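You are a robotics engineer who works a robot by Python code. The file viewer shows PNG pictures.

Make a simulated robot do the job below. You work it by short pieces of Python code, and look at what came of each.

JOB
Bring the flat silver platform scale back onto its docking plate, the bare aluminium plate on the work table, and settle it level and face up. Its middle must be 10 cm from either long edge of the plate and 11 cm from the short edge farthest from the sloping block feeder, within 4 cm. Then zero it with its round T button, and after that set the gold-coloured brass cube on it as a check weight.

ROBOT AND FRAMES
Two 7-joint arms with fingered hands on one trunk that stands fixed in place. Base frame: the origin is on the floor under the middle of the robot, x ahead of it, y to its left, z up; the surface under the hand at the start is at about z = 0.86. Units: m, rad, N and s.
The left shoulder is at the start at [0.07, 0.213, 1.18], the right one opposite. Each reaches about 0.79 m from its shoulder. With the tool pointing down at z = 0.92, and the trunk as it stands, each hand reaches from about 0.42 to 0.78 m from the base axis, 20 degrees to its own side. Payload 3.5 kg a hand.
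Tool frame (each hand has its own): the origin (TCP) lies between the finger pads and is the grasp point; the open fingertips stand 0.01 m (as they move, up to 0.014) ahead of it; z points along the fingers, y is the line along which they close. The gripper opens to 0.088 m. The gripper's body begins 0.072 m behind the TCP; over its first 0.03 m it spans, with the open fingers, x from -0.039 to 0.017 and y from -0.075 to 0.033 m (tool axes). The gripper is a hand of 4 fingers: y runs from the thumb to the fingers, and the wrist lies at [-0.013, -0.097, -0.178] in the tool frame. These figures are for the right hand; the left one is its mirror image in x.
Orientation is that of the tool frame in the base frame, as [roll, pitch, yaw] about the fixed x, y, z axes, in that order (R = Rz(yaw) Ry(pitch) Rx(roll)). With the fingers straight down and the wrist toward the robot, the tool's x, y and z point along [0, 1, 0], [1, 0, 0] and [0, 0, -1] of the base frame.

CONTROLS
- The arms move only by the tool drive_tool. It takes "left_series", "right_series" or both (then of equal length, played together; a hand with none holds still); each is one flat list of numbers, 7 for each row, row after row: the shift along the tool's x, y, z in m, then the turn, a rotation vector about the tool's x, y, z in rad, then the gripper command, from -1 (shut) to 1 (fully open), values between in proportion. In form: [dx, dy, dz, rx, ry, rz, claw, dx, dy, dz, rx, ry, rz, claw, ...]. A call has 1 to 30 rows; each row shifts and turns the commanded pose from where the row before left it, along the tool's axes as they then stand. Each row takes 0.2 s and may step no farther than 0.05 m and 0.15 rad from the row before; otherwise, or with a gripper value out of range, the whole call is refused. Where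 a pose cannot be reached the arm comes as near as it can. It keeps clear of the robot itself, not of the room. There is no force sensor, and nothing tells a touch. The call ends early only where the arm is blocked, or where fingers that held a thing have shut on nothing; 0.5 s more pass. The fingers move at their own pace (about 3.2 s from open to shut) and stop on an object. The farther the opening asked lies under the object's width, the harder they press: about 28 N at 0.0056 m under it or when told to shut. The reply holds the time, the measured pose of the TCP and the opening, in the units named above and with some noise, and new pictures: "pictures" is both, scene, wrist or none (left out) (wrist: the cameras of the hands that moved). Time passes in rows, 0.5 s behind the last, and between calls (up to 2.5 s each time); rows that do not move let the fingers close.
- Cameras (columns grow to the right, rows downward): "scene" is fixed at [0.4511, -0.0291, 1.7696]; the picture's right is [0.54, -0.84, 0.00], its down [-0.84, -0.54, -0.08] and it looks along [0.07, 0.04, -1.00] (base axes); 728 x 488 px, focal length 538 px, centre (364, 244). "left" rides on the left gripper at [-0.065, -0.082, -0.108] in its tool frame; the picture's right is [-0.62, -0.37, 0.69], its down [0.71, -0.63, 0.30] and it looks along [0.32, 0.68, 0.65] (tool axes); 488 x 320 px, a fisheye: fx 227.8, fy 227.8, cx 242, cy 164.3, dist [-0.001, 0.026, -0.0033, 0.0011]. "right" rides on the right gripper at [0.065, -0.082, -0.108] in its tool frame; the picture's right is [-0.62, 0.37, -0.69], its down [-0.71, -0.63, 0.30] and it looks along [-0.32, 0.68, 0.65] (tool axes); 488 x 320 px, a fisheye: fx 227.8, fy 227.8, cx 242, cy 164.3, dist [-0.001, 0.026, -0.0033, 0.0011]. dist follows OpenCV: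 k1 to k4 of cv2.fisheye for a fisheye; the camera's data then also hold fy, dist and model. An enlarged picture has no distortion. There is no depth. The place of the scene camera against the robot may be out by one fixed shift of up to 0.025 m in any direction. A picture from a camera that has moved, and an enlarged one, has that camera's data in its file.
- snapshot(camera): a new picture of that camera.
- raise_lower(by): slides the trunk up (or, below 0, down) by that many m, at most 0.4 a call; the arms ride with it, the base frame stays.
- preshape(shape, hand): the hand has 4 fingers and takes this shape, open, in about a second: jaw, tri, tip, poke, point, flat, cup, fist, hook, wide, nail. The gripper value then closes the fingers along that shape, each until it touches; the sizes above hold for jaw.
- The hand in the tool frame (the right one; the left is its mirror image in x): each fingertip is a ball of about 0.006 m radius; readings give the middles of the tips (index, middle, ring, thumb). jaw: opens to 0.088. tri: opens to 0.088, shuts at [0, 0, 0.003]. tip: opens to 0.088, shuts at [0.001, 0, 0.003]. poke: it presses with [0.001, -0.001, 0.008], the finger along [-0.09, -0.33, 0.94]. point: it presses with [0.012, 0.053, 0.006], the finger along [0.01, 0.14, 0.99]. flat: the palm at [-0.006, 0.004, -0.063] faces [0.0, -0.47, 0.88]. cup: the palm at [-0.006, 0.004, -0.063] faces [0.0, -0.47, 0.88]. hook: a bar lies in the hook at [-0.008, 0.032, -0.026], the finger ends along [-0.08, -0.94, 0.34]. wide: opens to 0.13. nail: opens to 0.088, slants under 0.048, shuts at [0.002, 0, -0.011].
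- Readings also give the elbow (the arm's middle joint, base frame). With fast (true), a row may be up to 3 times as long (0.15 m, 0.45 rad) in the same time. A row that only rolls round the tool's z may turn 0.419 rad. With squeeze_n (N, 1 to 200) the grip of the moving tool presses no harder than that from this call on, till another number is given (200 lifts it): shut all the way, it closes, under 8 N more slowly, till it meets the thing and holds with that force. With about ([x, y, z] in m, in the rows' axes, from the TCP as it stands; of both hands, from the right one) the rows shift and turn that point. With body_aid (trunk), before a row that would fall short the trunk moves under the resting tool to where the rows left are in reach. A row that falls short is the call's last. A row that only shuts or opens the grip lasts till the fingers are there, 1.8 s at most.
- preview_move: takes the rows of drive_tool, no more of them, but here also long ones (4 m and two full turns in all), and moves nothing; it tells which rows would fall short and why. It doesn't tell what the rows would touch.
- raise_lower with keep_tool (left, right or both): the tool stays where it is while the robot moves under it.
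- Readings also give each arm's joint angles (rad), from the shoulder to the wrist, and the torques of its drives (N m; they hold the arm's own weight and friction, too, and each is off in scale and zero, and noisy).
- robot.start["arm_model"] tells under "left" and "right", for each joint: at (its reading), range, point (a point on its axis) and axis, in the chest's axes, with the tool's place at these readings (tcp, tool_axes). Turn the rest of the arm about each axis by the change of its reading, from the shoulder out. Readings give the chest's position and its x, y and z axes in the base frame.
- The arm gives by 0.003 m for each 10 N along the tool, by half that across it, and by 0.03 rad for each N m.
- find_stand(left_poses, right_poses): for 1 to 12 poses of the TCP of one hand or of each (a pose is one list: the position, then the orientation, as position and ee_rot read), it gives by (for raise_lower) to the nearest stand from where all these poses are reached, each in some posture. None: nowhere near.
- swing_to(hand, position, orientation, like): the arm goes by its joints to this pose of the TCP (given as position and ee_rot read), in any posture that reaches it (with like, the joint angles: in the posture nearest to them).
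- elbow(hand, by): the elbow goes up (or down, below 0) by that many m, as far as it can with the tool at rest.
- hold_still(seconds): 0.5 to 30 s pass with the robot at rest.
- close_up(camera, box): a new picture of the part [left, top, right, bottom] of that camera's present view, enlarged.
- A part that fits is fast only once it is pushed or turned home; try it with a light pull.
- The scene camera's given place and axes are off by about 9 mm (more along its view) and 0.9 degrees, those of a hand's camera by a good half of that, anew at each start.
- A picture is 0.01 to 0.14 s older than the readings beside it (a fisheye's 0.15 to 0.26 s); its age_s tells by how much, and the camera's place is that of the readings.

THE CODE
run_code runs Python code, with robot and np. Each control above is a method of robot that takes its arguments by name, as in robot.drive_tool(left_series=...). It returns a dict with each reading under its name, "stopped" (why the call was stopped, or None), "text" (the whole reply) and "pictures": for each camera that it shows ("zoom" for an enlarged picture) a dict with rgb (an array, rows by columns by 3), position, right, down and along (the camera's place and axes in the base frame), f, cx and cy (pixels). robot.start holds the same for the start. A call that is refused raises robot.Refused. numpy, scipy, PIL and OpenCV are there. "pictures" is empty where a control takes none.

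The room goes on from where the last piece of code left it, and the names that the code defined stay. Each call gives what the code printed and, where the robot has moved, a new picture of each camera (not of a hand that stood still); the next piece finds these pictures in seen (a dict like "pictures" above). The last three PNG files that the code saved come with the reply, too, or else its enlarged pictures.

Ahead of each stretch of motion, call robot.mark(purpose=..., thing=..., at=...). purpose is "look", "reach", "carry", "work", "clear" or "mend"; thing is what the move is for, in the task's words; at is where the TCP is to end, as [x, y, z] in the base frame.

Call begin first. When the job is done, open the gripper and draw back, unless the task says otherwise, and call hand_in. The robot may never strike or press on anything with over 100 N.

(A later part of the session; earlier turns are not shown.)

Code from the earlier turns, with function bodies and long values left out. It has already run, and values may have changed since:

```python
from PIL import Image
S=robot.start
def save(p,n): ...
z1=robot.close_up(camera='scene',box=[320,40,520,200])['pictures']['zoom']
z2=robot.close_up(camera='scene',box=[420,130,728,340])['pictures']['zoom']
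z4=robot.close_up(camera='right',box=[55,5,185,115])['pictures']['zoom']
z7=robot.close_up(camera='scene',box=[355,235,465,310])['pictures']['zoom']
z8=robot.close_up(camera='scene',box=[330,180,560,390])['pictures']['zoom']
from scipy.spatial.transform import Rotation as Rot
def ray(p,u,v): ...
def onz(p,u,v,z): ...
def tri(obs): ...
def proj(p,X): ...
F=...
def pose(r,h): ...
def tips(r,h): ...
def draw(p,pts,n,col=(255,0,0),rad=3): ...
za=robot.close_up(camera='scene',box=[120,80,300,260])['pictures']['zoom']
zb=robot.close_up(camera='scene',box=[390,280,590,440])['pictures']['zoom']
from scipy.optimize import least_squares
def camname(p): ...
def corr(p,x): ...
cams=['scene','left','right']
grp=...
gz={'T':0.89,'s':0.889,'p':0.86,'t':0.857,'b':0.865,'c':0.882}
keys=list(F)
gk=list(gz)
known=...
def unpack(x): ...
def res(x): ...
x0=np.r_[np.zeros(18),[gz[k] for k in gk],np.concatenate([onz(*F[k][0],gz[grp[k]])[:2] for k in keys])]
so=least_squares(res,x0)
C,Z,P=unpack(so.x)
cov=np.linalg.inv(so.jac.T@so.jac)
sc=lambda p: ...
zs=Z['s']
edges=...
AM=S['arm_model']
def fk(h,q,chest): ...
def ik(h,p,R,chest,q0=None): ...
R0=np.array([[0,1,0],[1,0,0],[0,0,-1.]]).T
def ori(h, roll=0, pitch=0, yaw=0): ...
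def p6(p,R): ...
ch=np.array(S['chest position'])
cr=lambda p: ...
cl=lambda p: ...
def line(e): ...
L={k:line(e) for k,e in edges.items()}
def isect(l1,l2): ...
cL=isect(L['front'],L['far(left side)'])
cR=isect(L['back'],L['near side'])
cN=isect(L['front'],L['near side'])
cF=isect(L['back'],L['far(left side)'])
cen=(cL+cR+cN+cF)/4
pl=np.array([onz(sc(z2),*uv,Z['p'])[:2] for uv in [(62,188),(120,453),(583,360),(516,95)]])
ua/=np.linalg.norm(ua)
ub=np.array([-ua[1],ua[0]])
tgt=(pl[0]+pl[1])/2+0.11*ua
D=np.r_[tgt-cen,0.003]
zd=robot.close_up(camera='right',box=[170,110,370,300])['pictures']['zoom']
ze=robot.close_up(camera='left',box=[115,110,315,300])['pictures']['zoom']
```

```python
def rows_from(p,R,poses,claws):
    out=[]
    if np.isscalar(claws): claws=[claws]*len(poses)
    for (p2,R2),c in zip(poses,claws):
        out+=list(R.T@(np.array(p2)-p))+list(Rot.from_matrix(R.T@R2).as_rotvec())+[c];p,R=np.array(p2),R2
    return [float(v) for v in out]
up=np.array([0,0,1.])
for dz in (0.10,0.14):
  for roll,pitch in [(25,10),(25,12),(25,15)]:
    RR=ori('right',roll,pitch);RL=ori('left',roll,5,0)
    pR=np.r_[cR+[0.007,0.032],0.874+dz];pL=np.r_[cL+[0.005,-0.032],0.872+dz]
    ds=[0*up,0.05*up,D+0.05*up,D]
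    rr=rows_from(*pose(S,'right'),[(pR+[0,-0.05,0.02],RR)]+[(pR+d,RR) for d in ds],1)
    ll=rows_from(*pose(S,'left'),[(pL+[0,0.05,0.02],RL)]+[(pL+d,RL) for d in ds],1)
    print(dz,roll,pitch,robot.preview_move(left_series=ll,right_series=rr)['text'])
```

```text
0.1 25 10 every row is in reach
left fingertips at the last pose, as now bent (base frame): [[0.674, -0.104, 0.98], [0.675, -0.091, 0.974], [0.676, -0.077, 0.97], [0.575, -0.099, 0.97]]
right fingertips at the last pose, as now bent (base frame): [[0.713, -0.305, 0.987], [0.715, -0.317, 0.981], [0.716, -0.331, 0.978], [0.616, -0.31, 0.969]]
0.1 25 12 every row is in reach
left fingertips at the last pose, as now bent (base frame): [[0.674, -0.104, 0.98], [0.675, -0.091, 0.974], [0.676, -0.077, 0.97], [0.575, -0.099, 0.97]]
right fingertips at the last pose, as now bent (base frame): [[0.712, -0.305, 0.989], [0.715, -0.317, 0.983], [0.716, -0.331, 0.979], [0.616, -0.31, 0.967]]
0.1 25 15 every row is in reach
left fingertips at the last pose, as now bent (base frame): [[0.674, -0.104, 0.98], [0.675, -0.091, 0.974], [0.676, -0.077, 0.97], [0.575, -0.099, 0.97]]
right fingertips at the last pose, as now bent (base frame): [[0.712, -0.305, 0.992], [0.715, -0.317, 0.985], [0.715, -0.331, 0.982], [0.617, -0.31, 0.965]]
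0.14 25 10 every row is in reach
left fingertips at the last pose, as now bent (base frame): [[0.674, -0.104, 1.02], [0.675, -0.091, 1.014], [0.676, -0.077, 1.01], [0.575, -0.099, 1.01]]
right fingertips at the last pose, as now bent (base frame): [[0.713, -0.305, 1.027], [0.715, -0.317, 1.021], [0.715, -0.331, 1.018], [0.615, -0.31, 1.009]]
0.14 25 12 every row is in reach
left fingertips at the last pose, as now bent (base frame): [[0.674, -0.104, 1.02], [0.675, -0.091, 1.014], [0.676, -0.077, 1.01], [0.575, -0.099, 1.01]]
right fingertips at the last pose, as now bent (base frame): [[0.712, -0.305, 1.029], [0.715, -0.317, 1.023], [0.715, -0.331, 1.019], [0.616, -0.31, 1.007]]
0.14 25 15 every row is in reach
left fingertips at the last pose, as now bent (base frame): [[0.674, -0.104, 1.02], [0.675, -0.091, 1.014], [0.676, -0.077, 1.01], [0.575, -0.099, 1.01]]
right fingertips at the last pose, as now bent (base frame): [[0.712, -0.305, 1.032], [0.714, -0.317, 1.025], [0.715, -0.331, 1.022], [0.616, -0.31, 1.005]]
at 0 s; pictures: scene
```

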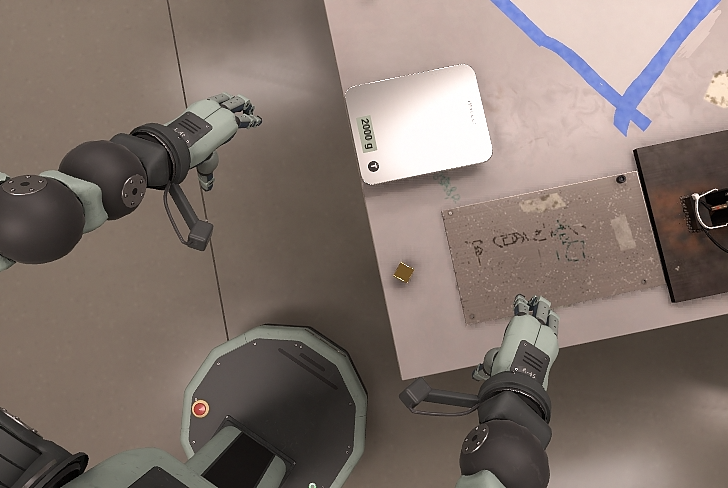

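```python
from scipy.spatial.transform import Slerp
from math import comb
def ease(n):
    v=np.minimum(1,np.minimum(np.arange(1,n+1),np.arange(n,0,-1))/max(1,min(3,n/3)));return np.cumsum(v)/v.sum()
def path(p0,Ra,ctrl,Rb,n,rfrac=1.0,rstart=0.0):
    Pn=np.array([p0]+list(ctrl),float);k=len(Pn)-1;t=np.linspace(0,1,300)
    B=sum(comb(k,i)*np.outer(t**i*(1-t)**(k-i),Pn[i]) for i in range(k+1))
    s=np.r_[0,np.cumsum(np.linalg.norm(np.diff(B,axis=0),axis=1))];s=s/s[-1] if s[-1]>1e-9 else t
    sl=Slerp([0,1],Rot.from_matrix([Ra,Rb]))
    return [(np.array([np.interp(e,s,B[:,j]) for j in range(3)]),sl(float(np.clip((e-rstart)/(rfrac-rstart),0,1))).as_matrix()) for e in ease(n)]
def show(r):
    print('stopped',r['stopped'],'t',r['clock'],'chest',r['chest position'])
    for h in ('left','right'):
        print(h,r[h+'_position'],r[h+'_ee_rot'],'w',r[h+'_gripper_width'],'\n   tips',r[h+'_fingertips'],'\n   q',r[h+'_joint angles'],'tau',r[h+'_joint torques'])
RR=ori('right',25,10);RL=ori('left',25,5)
pR=np.r_[cR+[0.007,0.032],0.874];pL=np.r_[cL+[0.005,-0.032],0.872]
robot.mark(purpose='reach',thing='flat silver platform scale',at=[float(v) for v in pR])
r=robot.raise_lower(by=-0.12);show(r)
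wL=np.array([0.655,0.23,0.91]);wR=np.array([0.695,-0.14,0.915])
ll=rows_from(*pose(r,'left'),path(*pose(r,'left'),[wL],RL,9),1)
rr=rows_from(*pose(r,'right'),path(*pose(r,'right'),[wR],RR,9),1)
pv=robot.preview_move(left_series=ll,right_series=rr);print(pv['text'])
if 'every row is in reach' in pv['text']:
    r=robot.drive_tool(left_series=ll,right_series=rr);show(r);r1=r
```

```text
stopped None t 2.0 chest [0.003, 0.0005, 1.0593]
left [0.4982, 0.2076, 0.9979] [-3.139, 0.0, 1.572] w 0.0876 
   tips [[-0.0036, 0.0493, 0.002], [0.0089, 0.0494, 0.0034], [0.0229, 0.0503, -0.0007], [0.0008, -0.0498, 0.0013]] 
   q [2.674, 0.661, 0.77, 2.033, 0.967, -0.106, -0.311] tau [9.05, -3.74, 4.17, -3.4, -0.33, 0.49, 0.04]
right [0.4888, -0.1849, 1.0086] [-3.139, 0.0, 1.571] w 0.0877 
   tips [[0.005, 0.049, 0.0026], [-0.0094, 0.049, 0.0024], [-0.0226, 0.0508, -0.0006], [-0.0003, -0.0499, 0.0004]] 
   q [2.749, 0.562, 0.721, 2.061, 0.897, -0.159, -0.211] tau [10.17, -3.48, 3.66, -5.17, -0.42, 0.53, 0.04]
every row is in reach
left fingertips at the last pose, as now bent (base frame): [[0.703, 0.224, 0.914], [0.704, 0.237, 0.907], [0.705, 0.251, 0.904], [0.604, 0.229, 0.904]]
right fingertips at the last pose, as now bent (base frame): [[0.742, -0.135, 0.925], [0.745, -0.147, 0.918], [0.745, -0.161, 0.915], [0.645, -0.14, 0.906]]
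stopped None t 5.0 chest [0.0046, 0.0004, 1.0578]
left [0.6554, 0.2285, 0.9106] [3.039, 0.433, 1.524] w 0.0876 
   tips [[-0.0036, 0.0493, 0.002], [0.0089, 0.0494, 0.0034], [0.0229, 0.0503, -0.0007], [0.0008, -0.0498, 0.0013]] 
   q [2.115, 0.74, 0.754, 1.428, 0.344, -0.195, -0.548] tau [14.42, -3.81, 5.67, -2.32, -0.84, 0.22, 0.03]
right [0.6948, -0.1405, 0.9155] [2.946, -0.424, 1.65] w 0.0877 
   tips [[0.005, 0.049, 0.0026], [-0.0094, 0.049, 0.0024], [-0.0226, 0.0508, -0.0006], [-0.0003, -0.0499, 0.0004]] 
   q [2.061, 0.489, 0.74, 1.335, 0.253, -0.072, -0.38] tau [17.73, -1.84, 5.07, -4.51, -1.08, 0.33, 0.02]
at 5 s; pictures: scene, right, left
```

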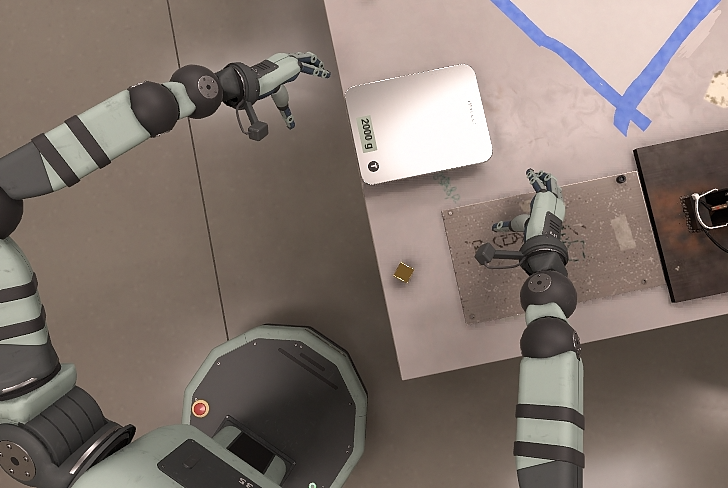

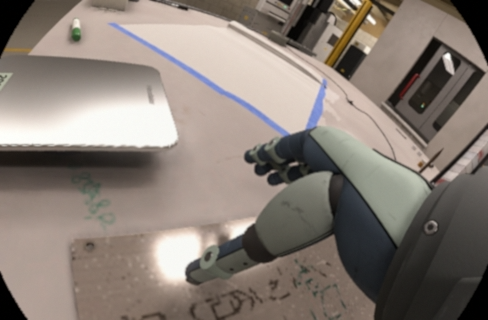

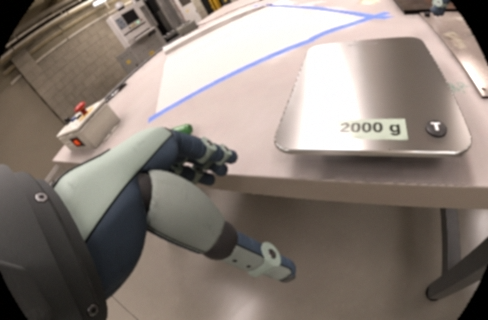

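```python
y1=robot.close_up(camera='left',box=[265,90,415,200])['pictures']['zoom']
y2=robot.close_up(camera='right',box=[60,55,200,190])['pictures']['zoom']
y3=robot.close_up(camera='right',box=[55,150,175,275])['pictures']['zoom']
def big(p,n,gam=0.7):
    Image.fromarray((255*(p['rgb']/255.)**gam).astype(np.uint8)).resize((p['rgb'].shape[1]*2,p['rgb'].shape[0]*2),Image.LANCZOS).save(n)
big(y1,'a.png');big(y2,'b.png');big(y3,'c.png')
```

```text
at 5 s; pictures: a.png, b.png, c.png
```

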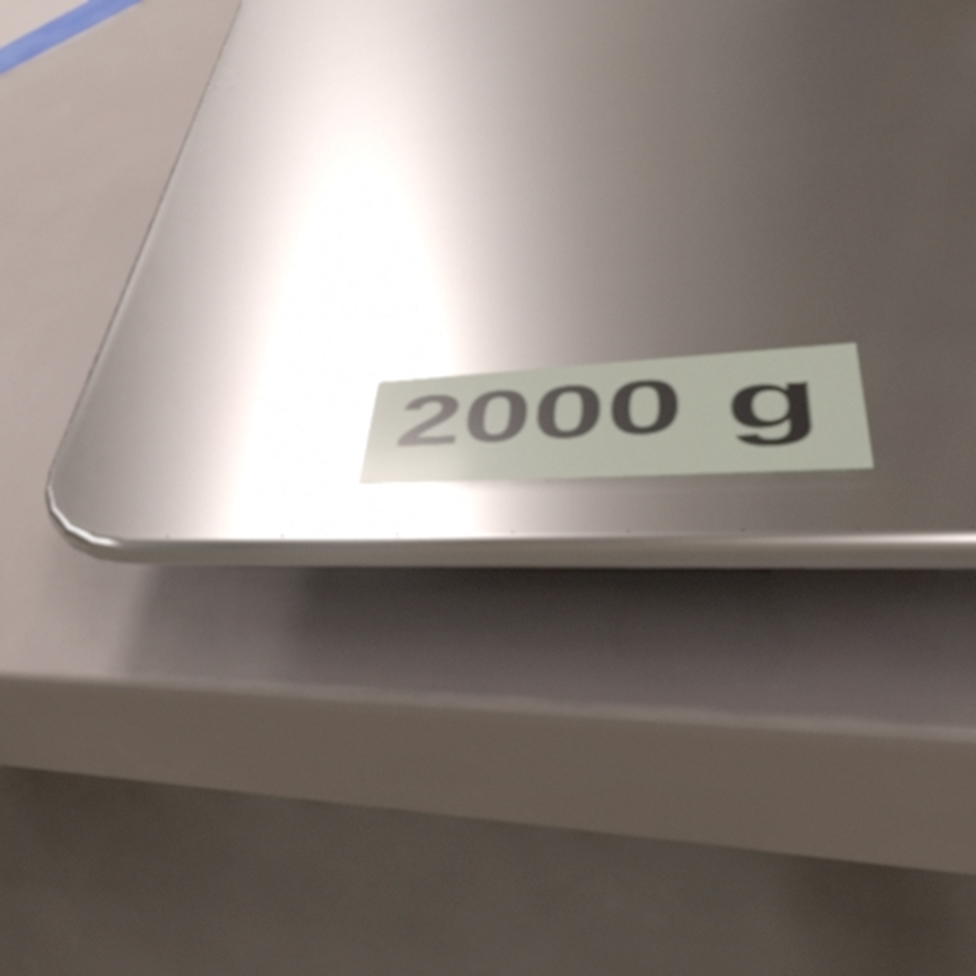

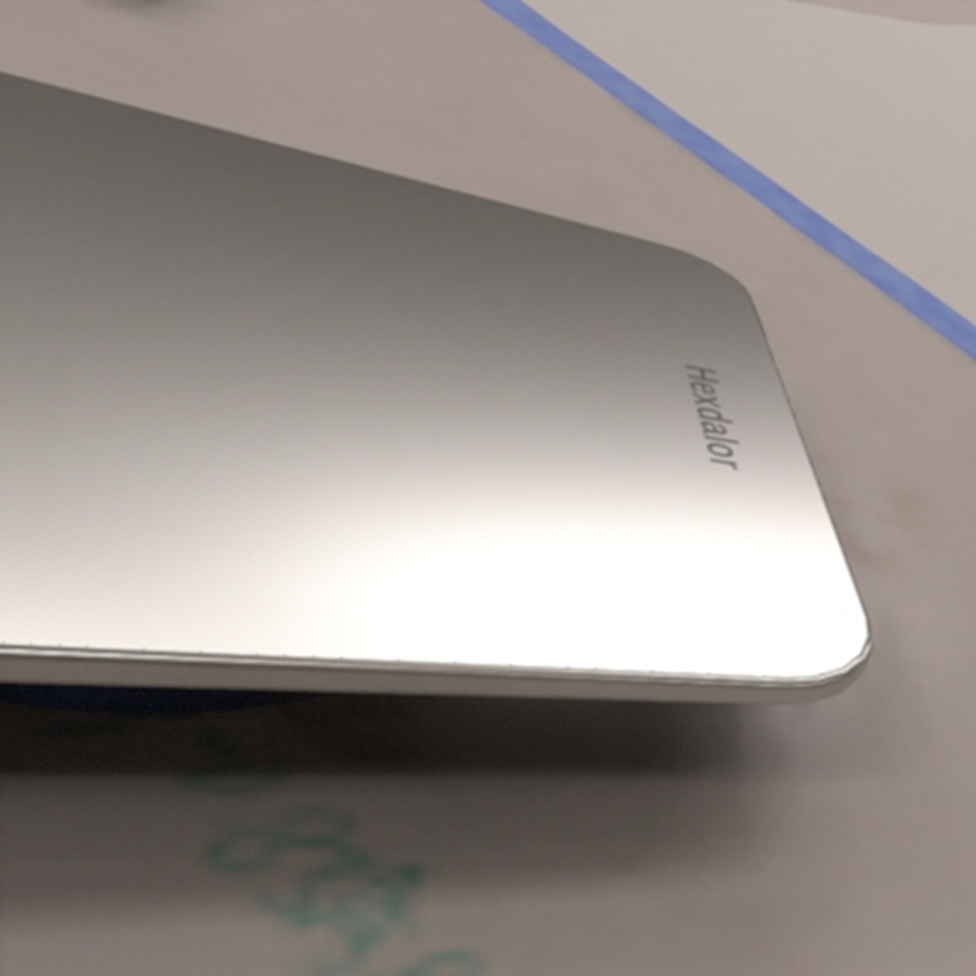

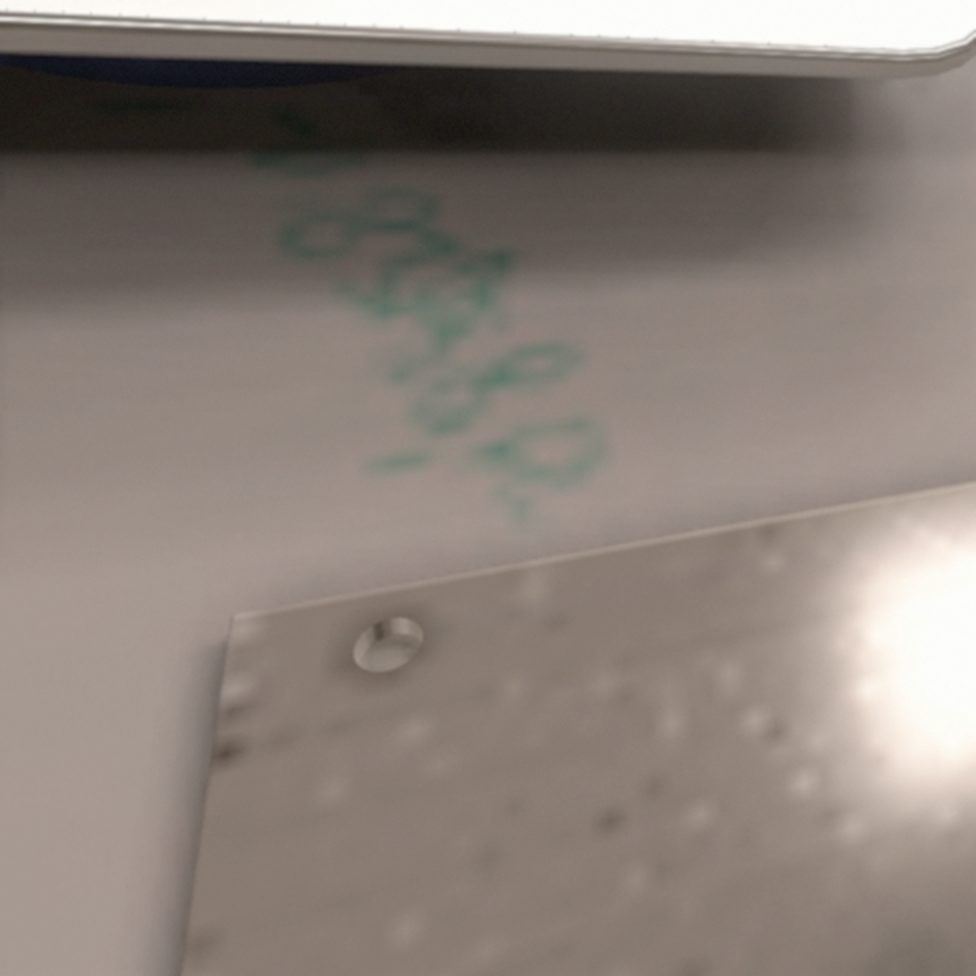

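```python
CN={}
def camname(p):
    if id(p) in CN: return CN[id(p)]
    for c,q in S['pictures'].items():
        if np.allclose(q['position'],p['position'],atol=2e-3): return c
CN[id(y1)]='left';CN[id(y2)]='right';CN[id(y3)]='right'
h2=lambda p,u,v:(p,u/2-0.25,v/2-0.25)
F['disp_a'].append(h2(y1,360,483));F['disp_b'].append(h2(y1,380,382));F['disp_c'].append(h2(y1,856,342));F['disp_d'].append(h2(y1,874,467))
F['pc1'].append(h2(y3,233,616));F['hole1'].append(h2(y3,389,644));F['hex'].append(h2(y2,712,417))
def res(x):
    C,Z,P=unpack(x);r=[]
    for k in keys:
        for p,u,v in F[k]:
            r+=list((proj(corr(p,C[camname(p)]),P[k])[0]-[u,v])/(3 if k in('hex','bolt','cube_top') or id(p) in CN else 1.2))
    for p,u,v,X in known: r+=list((proj(corr(p,C['scene']),X)[0]-[u,v])/7)
    r+=list(C['scene'][:3]/0.014)+list(C['scene'][3:]/0.01)
    for c in cams[1:]: r+=list(C[c][:3]/0.003)+list(C[c][3:]/0.006)
    r+=[(Z['p']-Z['t']-0.003)/0.002]
    return np.array(r)
so=least_squares(res,so.x);C,Z,P=unpack(so.x)
cov=np.linalg.inv(so.jac.T@so.jac);print(np.sqrt(np.diag(cov))[18:28])
print(so.cost,C,Z)
for k in P: print(k,P[k])
zs=Z['s']
L={k:line(e) for k,e in edges.items()}
cL=isect(L['front'],L['far(left side)']);cR=isect(L['back'],L['near side']);cN=isect(L['front'],L['near side']);cF=isect(L['back'],L['far(left side)'])
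cen=(cL+cR+cN+cF)/4;print(cL,cR,cN,cF,cen)
def onplane(p,u,v,l):
    o,d=ray(p,u,v);n=np.r_[-l[1][1],l[1][0],0];return o+d*((np.r_[l[0],0]-o)@n)/(d@n)
ab=lambda X:np.r_[X[:2]@ua,X[:2]@ub,X[2:]]
print('front',[onplane(cl(y1),u/2,v/2,L['front'])[2].round(4) for u,v in [(700,533),(700,545),(700,568),(300,538),(300,566)]])
print('near',[onplane(cr(y2),u/2,v/2,L['near side'])[2].round(4) for u,v in [(100,648),(100,660),(100,686),(700,674),(700,702)]])
print('blue',[ab(onz(cr(y3),u/2,v/2,Z['t'])) for u,v in [(5,62),(100,80),(220,88),(320,82),(400,67)]],ab(cen),ab(cN))
print('table edge left cam',[ab(onz(cl(y1),u/2,v/2,Z['t'])) for u,v in [(10,675),(960,735)]],[ab(onz(sc(z1),*uv,Z['t'])) for uv in [(96,0),(192,487)]])
y4=robot.close_up(camera='right',box=[0,120,100,190])['pictures']['zoom'];big(y4,'a.png',0.45)
y5=robot.close_up(camera='left',box=[340,115,480,195])['pictures']['zoom'];big(y5,'b.png',0.5)
y6=robot.close_up(camera='right',box=[135,115,195,170])['pictures']['zoom'];big(y6,'c.png',0.8)
```

```text
[0.0019 0.0014 0.0019 0.0028 0.006  0.0047 0.0017 0.0016 0.0018 0.0017]
13.34390360997944 {'scene': array([-0.0033, -0.0006,  0.0094,  0.0052, -0.0082, -0.0145]), 'left': array([-0.0011,  0.002 , -0.0024,  0.0073,  0.0009,  0.0014]), 'right': array([ 0.0038, -0.0012, -0.002 ,  0.0037, -0.0021,  0.0029])} {'T': np.float64(0.8990336289390449), 's': np.float64(0.8982006654828061), 'p': np.float64(0.8633436066266054), 't': np.float64(0.860215280610576), 'b': np.float64(0.8689743529867342), 'c': np.float64(0.886165329285445)}
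T [0.6225 0.0774 0.899 ]
disp_a [0.6744 0.1462 0.8982]
disp_b [0.6914 0.1296 0.8982]
disp_c [0.6488 0.0867 0.8982]
disp_d [0.6321 0.1034 0.8982]
pc1 [ 0.6293 -0.0551  0.8633]
hole1 [ 0.6345 -0.0699  0.8633]
pc2 [ 0.4923 -0.1928  0.8633]
hole2 [ 0.5099 -0.1933  0.8633]
tablec [ 0.3599 -0.1543  0.8602]
bolt [ 0.8402 -0.2772  0.869 ]
hole3 [ 0.7159 -0.4006  0.8633]
cube_top [ 0.5064 -0.0592  0.8862]
hex [ 0.7871 -0.0076  0.8982]
[0.7037 0.1921] [ 0.7412 -0.0807] [0.5858 0.0722] [0.859  0.0382] [0.7224 0.0554]
front [np.float64(0.8982), np.float64(0.8959), np.float64(0.8914), np.float64(0.8979), np.float64(0.8915)]
near [np.float64(0.8995), np.float64(0.8974), np.float64(0.8928), np.float64(0.8992), np.float64(0.8926)]
blue [array([0.4501, 0.4989, 0.8602]), array([0.46  , 0.4957, 0.8602]), array([0.4728, 0.4945, 0.8602]), array([0.4842, 0.4963, 0.8602]), array([0.4939, 0.5003, 0.8602])] [0.471  0.5506] [0.3626 0.4657]
table edge left cam [array([0.3585, 0.6496, 0.8602]), array([0.3598, 0.5073, 0.8602])] [array([0.3609, 0.737 , 0.8602]), array([0.3594, 0.4514, 0.8602])]
at 5 s; pictures: a.png, b.png, c.png
```

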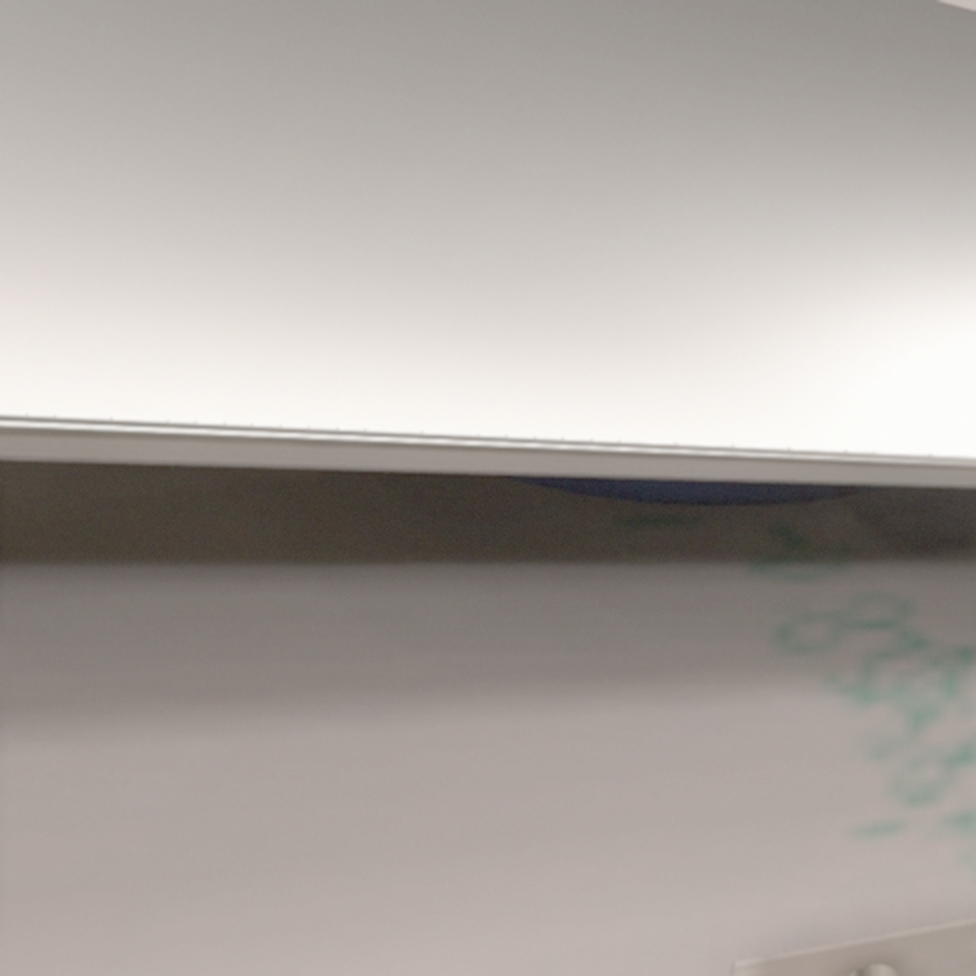

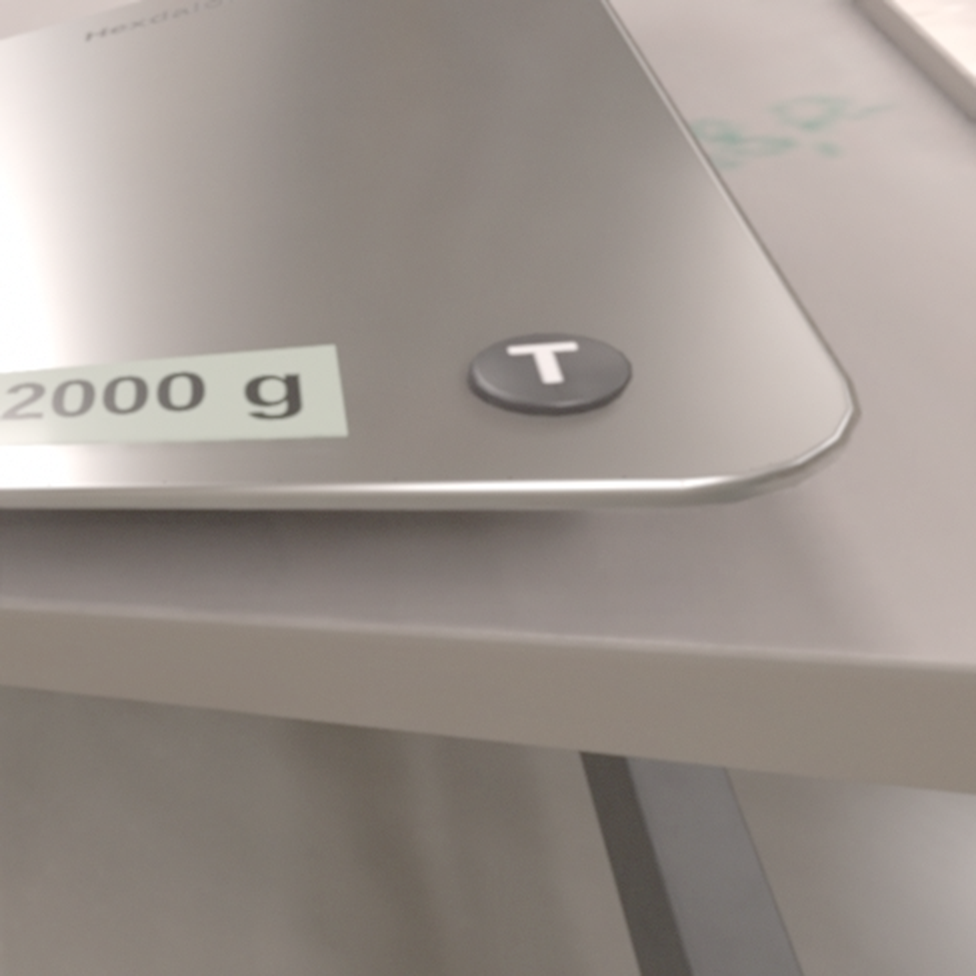

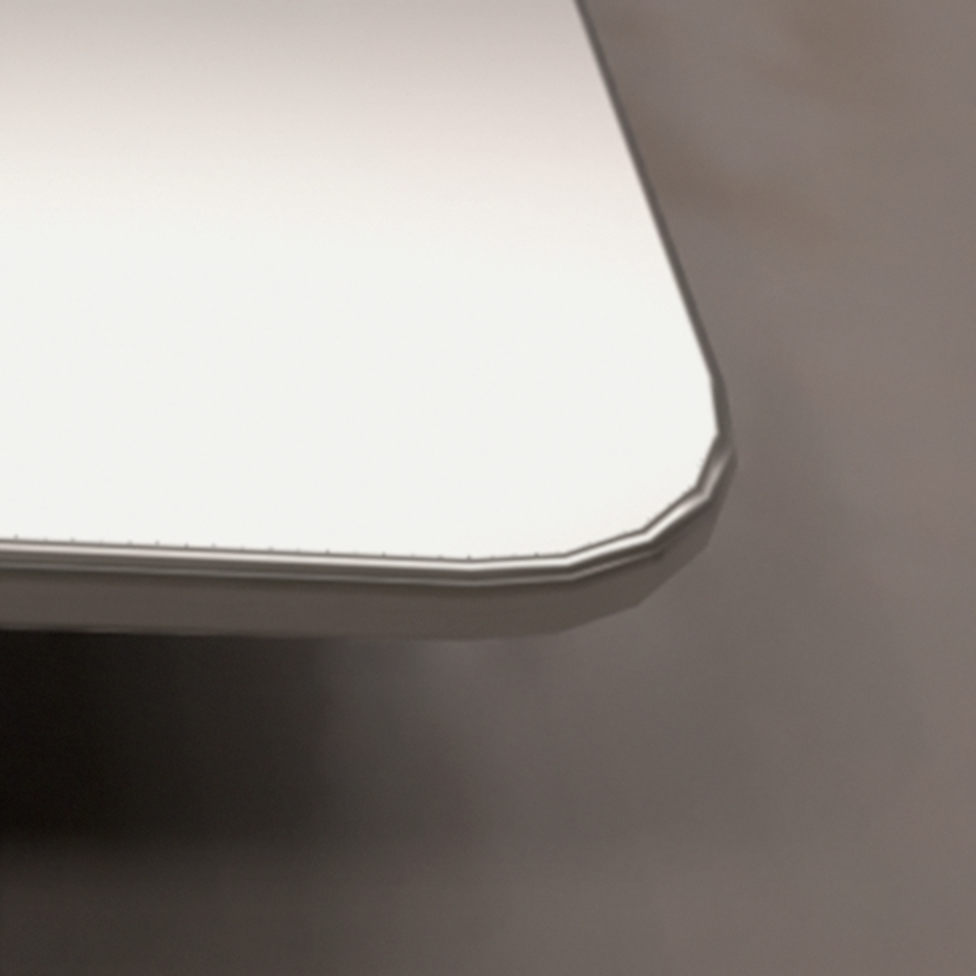

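```python
uas=(cF-cL+cR-cN);La=np.linalg.norm(uas)/2;uas/=np.linalg.norm(uas);ubs=np.array([-uas[1],uas[0]]);Lb=((cL-cN+cF-cR)@ubs)/2
print(La,Lb)
loc=lambda X:np.r_[(X[:2]-cen)@uas,(X[:2]-cen)@ubs,X[2:]]
print('cap top',np.array([loc(onz(cr(y6),u/2,v/2,0.8992))[:2] for u,v in [(710,380),(717,435),(697,487),(645,528),(567,553),(470,558),(20,538)]]))
print('cap low',np.array([loc(onz(cr(y6),u/2,v/2,0.8972))[:2] for u,v in [(737,460),(715,508),(660,552),(578,578),(478,585),(20,570)]]))
for z in (0.894,0.891,0.888,0.885):
    print(z,np.array([loc(onz(cr(y6),u/2,v/2,z))[:2] for u,v in [(710,542),(640,605),(560,630),(460,637),(20,627)]]).round(4).tolist())
X=onz(cr(y6),737/2,460/2,0.8972);print('vertical',proj(cr(y6),[X,X-0.01*up])*2)
ps=sc(S['pictures']['scene'])
zt=robot.close_up(camera='scene',box=[520,10,700,140])['pictures']['zoom']
for roll,pitch,yaw in [(15,3,0),(20,4,0),(20,4,-5),(20,2,-5),(25,4,0),(20,6,0)]:
    Rr=ori('right',roll,pitch,yaw)
    p=np.r_[cR+[0.004,0.034],0.888]
    ds=[0*up,0.04*up,D+0.04*up,D-0.024*up]
    rr=rows_from(*pose(r,'right'),[(p+[0,-0.04,0.0],Rr)]+[(p+d,Rr) for d in ds],1)
    print(roll,pitch,yaw,robot.preview_move(right_series=rr)['text'],ik('right',p,Rr,np.array(r['chest position']),r['right_joint angles']))
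```

```text
0.21831677148713874 0.16777299887042876
cap top [[ 0.1086 -0.0658]
 [ 0.1077 -0.0712]
 [ 0.1052 -0.0763]
 [ 0.101  -0.0804]
 [ 0.0958 -0.0829]
 [ 0.09   -0.0837]
 [ 0.0665 -0.0836]]
cap low [[ 0.1096 -0.0712]
 [ 0.107  -0.0759]
 [ 0.1025 -0.0803]
 [ 0.0969 -0.0829]
 [ 0.0909 -0.0838]
 [ 0.0667 -0.084 ]]
0.894 [[0.1075, -0.0756], [0.1017, -0.0816], [0.0963, -0.0841], [0.0903, -0.0849], [0.0669, -0.0851]]
0.891 [[0.1091, -0.0722], [0.1031, -0.0784], [0.0976, -0.0809], [0.0915, -0.0818], [0.0675, -0.082]]
0.888 [[0.1107, -0.0689], [0.1046, -0.0752], [0.0989, -0.0778], [0.0926, -0.0787], [0.0682, -0.0788]]
0.885 [[0.1123, -0.0656], [0.106, -0.0721], [0.1003, -0.0746], [0.0938, -0.0755], [0.0689, -0.0757]]
vertical [[736.9722 460.0958]
 [698.4465 573.6202]]
15 3 0 every row is in reach
right fingertips at the last pose, as now bent (base frame): [[0.708, -0.301, 0.868], [0.709, -0.314, 0.864], [0.709, -0.328, 0.863], [0.609, -0.306, 0.863]] (array([ 1.8169, -0.0842,  0.5622,  0.5549,  0.3734, -0.4836, -0.2075]), np.float64(6.103327137042795e-06), np.float64(1.3429913327696065e-05))
20 4 0 every row is in reach
right fingertips at the last pose, as now bent (base frame): [[0.708, -0.3, 0.87], [0.709, -0.313, 0.864], [0.709, -0.327, 0.862], [0.609, -0.306, 0.862]] (array([ 1.8212, -0.0005,  0.6767,  0.6439,  0.353 , -0.4026, -0.2453]), np.float64(4.2543103982204445e-06), np.float64(9.184735432510162e-06))
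20 4 -5 every row is in reach
right fingertips at the last pose, as now bent (base frame): [[0.708, -0.305, 0.87], [0.708, -0.318, 0.864], [0.707, -0.332, 0.862], [0.609, -0.301, 0.862]] (array([ 1.8375, -0.0104,  0.6969,  0.681 ,  0.4264, -0.3315, -0.1937]), np.float64(3.6506382285014393e-06), np.float64(8.017854474732786e-06))
20 2 -5 every row is in reach
right fingertips at the last pose, as now bent (base frame): [[0.708, -0.305, 0.868], [0.708, -0.318, 0.862], [0.707, -0.332, 0.86], [0.609, -0.301, 0.864]] (array([ 1.8217, -0.0433,  0.6476,  0.6054,  0.4129, -0.4214, -0.16  ]), np.float64(4.917615013023136e-06), np.float64(1.086809478366368e-05))
25 4 0 every row is in reach
right fingertips at the last pose, as now bent (base frame): [[0.708, -0.3, 0.87], [0.709, -0.313, 0.863], [0.709, -0.327, 0.86], [0.609, -0.306, 0.862]] (array([ 1.8056,  0.0585,  0.7402,  0.6778,  0.3068, -0.3856, -0.2475]), np.float64(3.73867043333529e-06), np.float64(7.850724869633838e-06))
20 6 0 every row is in reach
right fingertips at the last pose, as now bent (base frame): [[0.708, -0.3, 0.871], [0.709, -0.313, 0.866], [0.709, -0.327, 0.864], [0.609, -0.306, 0.86]] (array([ 1.8356,  0.0313,  0.7124,  0.717 ,  0.3552, -0.3206, -0.2711]), np.float64(3.2288623957123405e-06), np.float64(6.819161284196498e-06))
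at 5 s; pictures: scene, 054_zoom.png
```

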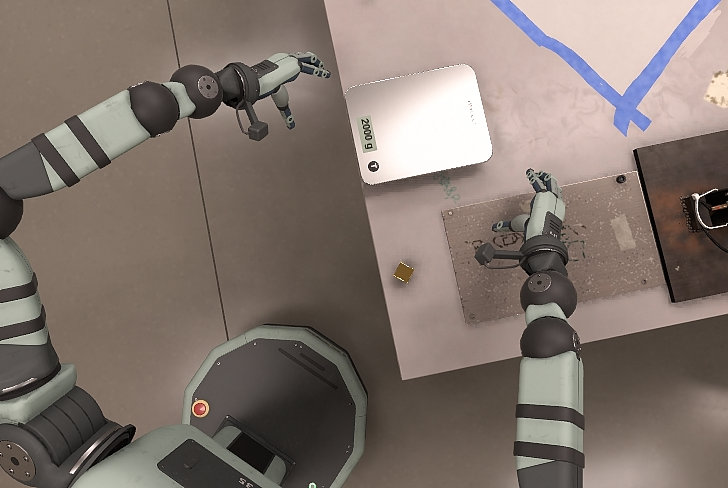

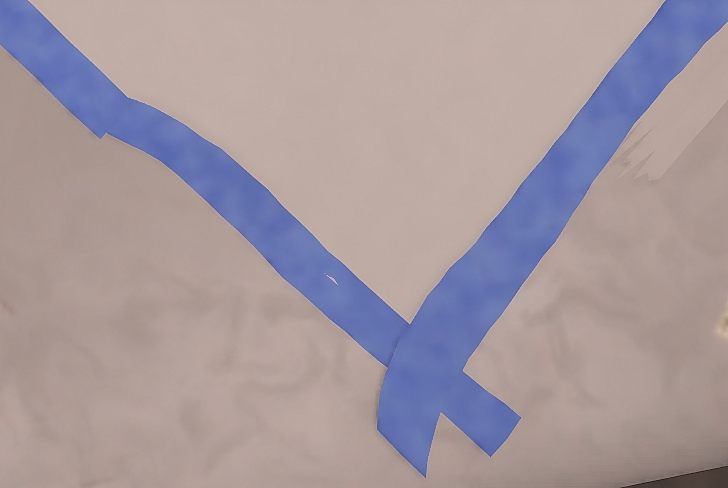

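```python
RR=ori('right',17,3.5,-3);RL=ori('left',17,2,0)
def gap(X):
    l=np.abs(loc(X)[:2])-[La/2-0.019,Lb/2-0.019]
    return np.linalg.norm(np.maximum(l,0))+min(l.max(),0)-0.019-0.006
def solve(h,Rm,c,s,zi):
    T=np.array(r[h+'_fingertips'])@Rm.T
    f=lambda p:[gap(p+T[0])-0.0058,gap(p+T[3])-0.0058,(p+T[0])[2]-zi]
    p=least_squares(f,np.r_[c+[0,s*0.033],0.89],xtol=1e-12,ftol=1e-14,gtol=1e-14).x
    print(h,p,'\n',p+T,[round(gap(p+t),4) for t in T]);return p
pR=solve('right',RR,cR,1,0.8925);pL=solve('left',RL,cL,-1,0.8915)
PL=path(*pose(r,'left'),[[0.70,0.212,0.892],pL],RL,8,0.8);PR=path(*pose(r,'right'),[[0.738,-0.11,0.892],pR],RR,8,0.8)
for h,PP in (('left',PL),('right',PR)):
    print([round(min(gap(p+Rm@t) for t in np.array(r[h+'_fingertips'])),4) for p,Rm in PP])
ll=rows_from(*pose(r,'left'),PL,1);rr=rows_from(*pose(r,'right'),PR,1)
pv=robot.preview_move(left_series=ll,right_series=rr);print(pv['text'])
if 'every row is in reach' in pv['text']:
    robot.mark(purpose='reach',thing='flat silver platform scale',at=[float(v) for v in pR])
    r=robot.drive_tool(left_series=ll,right_series=rr);show(r);r2=r
    for h in ('left','right'): print(tips(r,h),[round(gap(t),4) for t in tips(r,h)])
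    x1=robot.close_up(camera='scene',box=[310,40,530,200])['pictures']['zoom']
    x2=robot.close_up(camera='left',box=[170,120,350,300])['pictures']['zoom']
    x3=robot.close_up(camera='right',box=[135,120,315,300])['pictures']['zoom']
```

```text
right [ 0.7411 -0.0509  0.8905] 
 [[ 0.7903 -0.0479  0.8925]
 [ 0.7899 -0.0617  0.8885]
 [ 0.791  -0.0753  0.8876]
 [ 0.6914 -0.0484  0.887 ]] [np.float64(0.0058), np.float64(0.0152), np.float64(0.0255), np.float64(0.0058)]
left [0.7066 0.1609 0.8906] 
 [[0.7559 0.1568 0.8915]
 [0.7562 0.1684 0.8865]
 [0.7571 0.183  0.8864]
 [0.6569 0.1613 0.8874]] [np.float64(0.0058), np.float64(0.0142), np.float64(0.0252), np.float64(0.0058)]
[np.float64(0.0326), np.float64(0.0297), np.float64(0.0266), np.float64(0.0245), np.float64(0.0211), np.float64(0.015), np.float64(0.0091), np.float64(0.0058)]
[np.float64(0.0528), np.float64(0.0468), np.float64(0.0391), np.float64(0.0323), np.float64(0.0261), np.float64(0.0178), np.float64(0.01), np.float64(0.0058)]
every row is in reach
left fingertips at the last pose, as now bent (base frame): [[0.754, 0.157, 0.89], [0.755, 0.17, 0.885], [0.755, 0.184, 0.884], [0.655, 0.162, 0.887]]
right fingertips at the last pose, as now bent (base frame): [[0.789, -0.048, 0.894], [0.79, -0.061, 0.889], [0.789, -0.075, 0.887], [0.691, -0.048, 0.887]]
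stopped None t 7.7 chest [0.0042, 0.0006, 1.0595]
left [0.7048, 0.1607, 0.8896] [3.111, 0.298, 1.565] w 0.0876 
   tips [[-0.0036, 0.0493, 0.002], [0.0089, 0.0494, 0.0034], [0.0229, 0.0503, -0.0007], [0.0008, -0.0498, 0.0013]] 
   q [1.986, 0.367, 0.757, 1.084, 0.44, -0.271, -0.449] tau [16.81, -1.12, 4.2, -3.54, -0.73, 0.26, 0.03]
right [0.7412, -0.0511, 0.8917] [3.082, -0.303, 1.544] w 0.0877 
   tips [[0.005, 0.049, 0.0026], [-0.0094, 0.049, 0.0024], [-0.0226, 0.0508, -0.0006], [-0.0003, -0.0499, 0.0004]] 
   q [1.869, 0.002, 0.707, 0.712, 0.457, -0.347, -0.253] tau [19.06, 0.26, 2.27, -6.0, -0.91, 0.31, -0.04]
[[0.7541 0.1568 0.8902]
 [0.7543 0.1684 0.8852]
 [0.7552 0.183  0.885 ]
 [0.6551 0.1609 0.8867]] [np.float64(0.0045), np.float64(0.0129), np.float64(0.0239), np.float64(0.0069)]
[[ 0.7904 -0.0477  0.8935]
 [ 0.79   -0.0615  0.8894]
 [ 0.7912 -0.0751  0.8884]
 [ 0.6914 -0.049   0.8884]] [np.float64(0.0057), np.float64(0.0151), np.float64(0.0256), np.float64(0.0062)]
at 8 s; pictures: scene, right, left, 064_zoom.png, 065_zoom.png, 066_zoom.png
```

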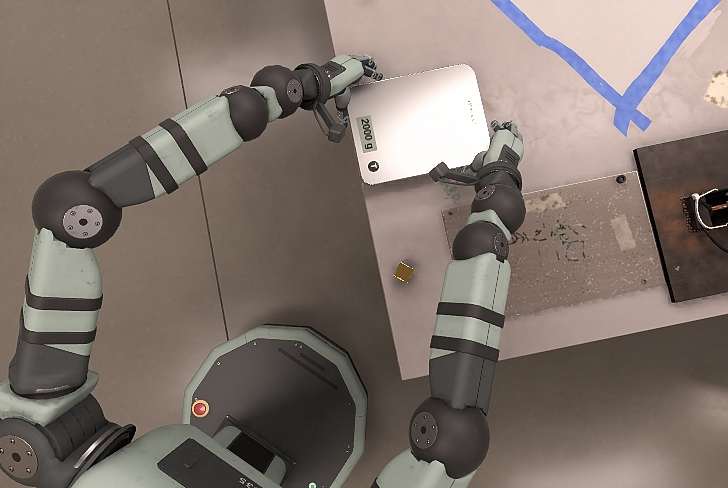

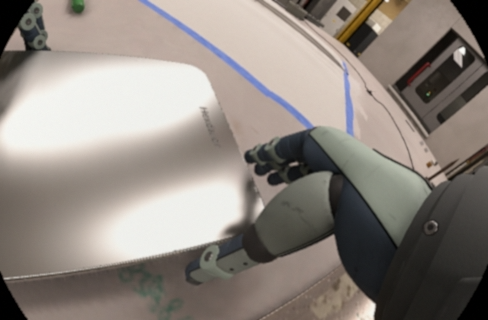

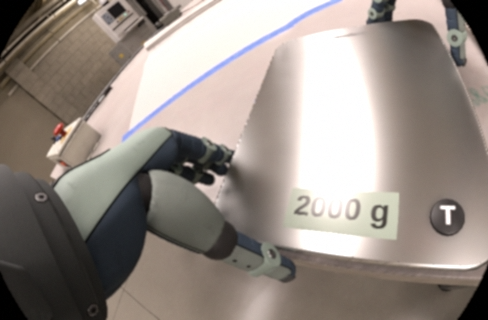

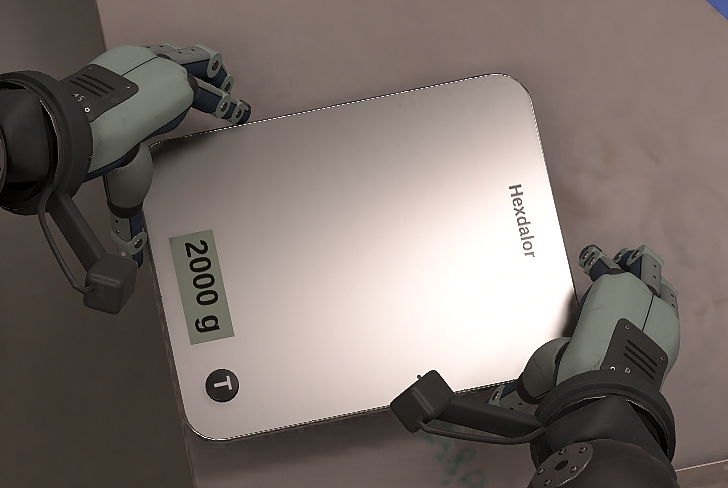

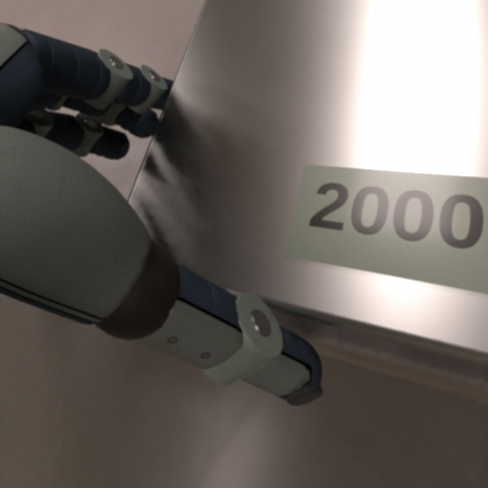

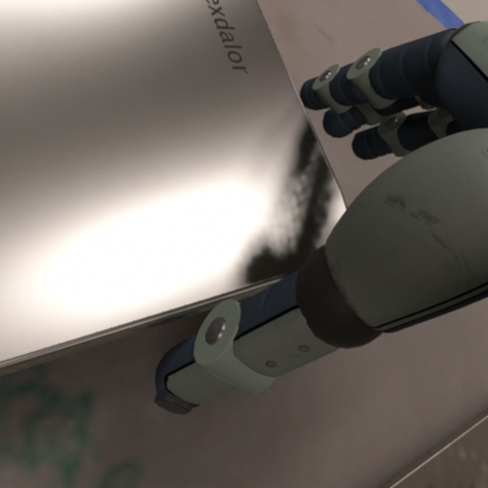

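```python
def outline(c,z,u=None,n=6):
    u=uas if u is None else u;w=np.array([-u[1],u[0]]);pts=[];rad=0.019
    cs=[(1,1),(-1,1),(-1,-1),(1,-1)]
    for i,(sa,sb) in enumerate(cs):
        for t in np.linspace(0,np.pi/2,n)+i*np.pi/2:
            pts.append([sa*(La/2-rad)+rad*np.cos(t),sb*(Lb/2-rad)+rad*np.sin(t)])
    pts=np.array(pts);o=[]
    for a,b in zip(pts,np.roll(pts,-1,0)):
        k=max(1,int(np.linalg.norm(b-a)/0.008));o+=[a+(b-a)*j/k for j in range(k)]
    o=np.array(o);return np.c_[c+np.outer(o[:,0],u)+np.outer(o[:,1],w),np.full(len(o),z)]
pts=np.vstack([outline(cen,zs),tips(r,'left'),tips(r,'right')])
x4=robot.close_up(camera='left',box=[350,0,480,85])['pictures']['zoom']
draw(cl(x2),pts,'a.png',rad=2);draw(cr(x3),pts,'b.png',rad=2);draw(cl(x4),pts,'c.png',rad=2)
```

```text
at 8 s; pictures: a.png, b.png, c.png
```

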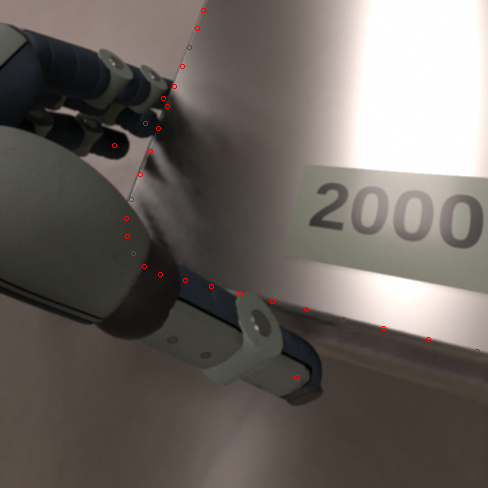

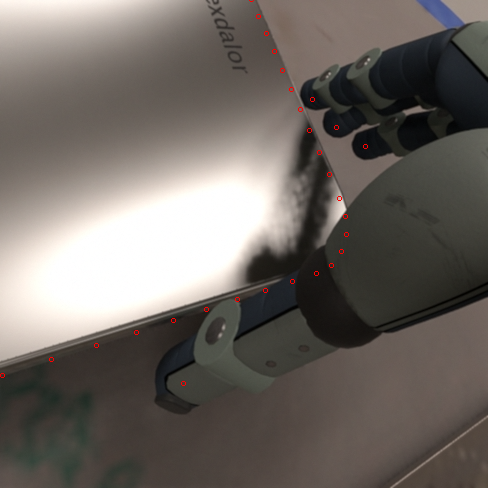

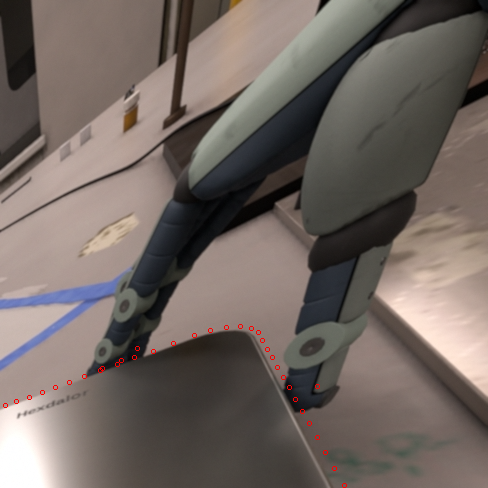

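```python
def rel(h,ds,claws):
    p,Rm=pose(r,h);return rows_from(p,Rm,[(p+np.array(d),Rm) for d in ds],claws)
cw=lambda w:2*w/0.088-1
cl_=[cw(0.076),cw(0.064),cw(0.052),cw(0.052),cw(0.052)]
ll=rel('left',[[0.001,0,0]]*5,cl_);rr=rel('right',[[0.001,0.0015,-0.0015]]*5,cl_)
r=robot.drive_tool(left_series=ll,right_series=rr,squeeze_n=15);show(r);r3=r
for h in ('left','right'): print(tips(r,h),[round(gap(t),4) for t in tips(r,h)])
x1=robot.close_up(camera='scene',box=[310,40,530,200])['pictures']['zoom']
x2=robot.close_up(camera='left',box=[170,120,350,300])['pictures']['zoom']
x3=robot.close_up(camera='right',box=[135,120,315,300])['pictures']['zoom']
print(r['text'])
```

```text
stopped None t 9.7 chest [0.0063, 0.0, 1.0597]
left [0.7075, 0.1657, 0.8873] [3.115, 0.297, 1.571] w 0.0435 
   tips [[-0.0041, 0.0282, 0.0039], [0.0086, 0.028, 0.0033], [0.0227, 0.0243, 0.0001], [0.002, -0.0281, 0.0015]] 
   q [1.984, 0.372, 0.754, 1.079, 0.44, -0.272, -0.45] tau [18.06, -4.81, 7.24, -2.97, -2.24, -0.16, 0.16]
right [0.7419, -0.0526, 0.8864] [3.084, -0.302, 1.534] w 0.0454 
   tips [[0.004, 0.0314, 0.003], [-0.0086, 0.0278, 0.0019], [-0.0231, 0.0259, 0.0001], [-0.0021, -0.0272, 0.0027]] 
   q [1.859, -0.002, 0.702, 0.698, 0.457, -0.349, -0.253] tau [21.07, -4.35, 5.08, -4.84, -2.46, -0.12, 0.14]
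[[0.7358 0.1609 0.8855]
 [0.7356 0.1732 0.8823]
 [0.7318 0.1876 0.8812]
 [0.6794 0.1669 0.8846]] [np.float64(-0.0055), np.float64(0.0031), np.float64(0.0107), np.float64(-0.0062)]
[[ 0.7736 -0.0496  0.8865]
 [ 0.7694 -0.0617  0.8836]
 [ 0.7669 -0.076   0.8809]
 [ 0.7149 -0.0523  0.8817]] [np.float64(-0.005), np.float64(0.0007), np.float64(0.0089), np.float64(-0.0079)]
clock: 9.7
left_position: [0.7075, 0.1657, 0.8873]
left_ee_rot: [3.115, 0.297, 1.571]
left_gripper_width: 0.0435
left_shape: jaw
left_fingertips: [[-0.0041, 0.0282, 0.0039], [0.0086, 0.028, 0.0033], [0.0227, 0.0243, 0.0001], [0.002, -0.0281, 0.0015]]
left_joint angles: [1.984, 0.372, 0.754, 1.079, 0.44, -0.272, -0.45]
left_joint torques: [18.06, -4.81, 7.24, -2.97, -2.24, -0.16, 0.16]
left_elbow: [0.3376, 0.3013, 1.1561]
right_position: [0.7419, -0.0526, 0.8864]
right_ee_rot: [3.084, -0.302, 1.534]
right_gripper_width: 0.0454
right_shape: jaw
right_fingertips: [[0.004, 0.0314, 0.003], [-0.0086, 0.0278, 0.0019], [-0.0231, 0.0259, 0.0001], [-0.0021, -0.0272, 0.0027]]
right_joint angles: [1.859, -0.002, 0.702, 0.698, 0.457, -0.349, -0.253]
right_joint torques: [21.07, -4.35, 5.08, -4.84, -2.46, -0.12, 0.14]
right_elbow: [0.3564, -0.1925, 1.1219]
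left joints allow a turn about the tool's z of: [0.873, -0.873]
right joints allow a turn about the tool's z of: [0.349, -0.698]
trunk travel left (down, up): [-0.623, 0.217]
chest position: [0.0063, 0.0, 1.0597]
chest axes: [[1.0, 0.0, -0.0053], [0.0, 1.0, -0.0006], [0.0053, 0.0006, 1.0]]
at 10 s; pictures: scene, right, left, 070_zoom.png, 071_zoom.png, 072_zoom.png
```

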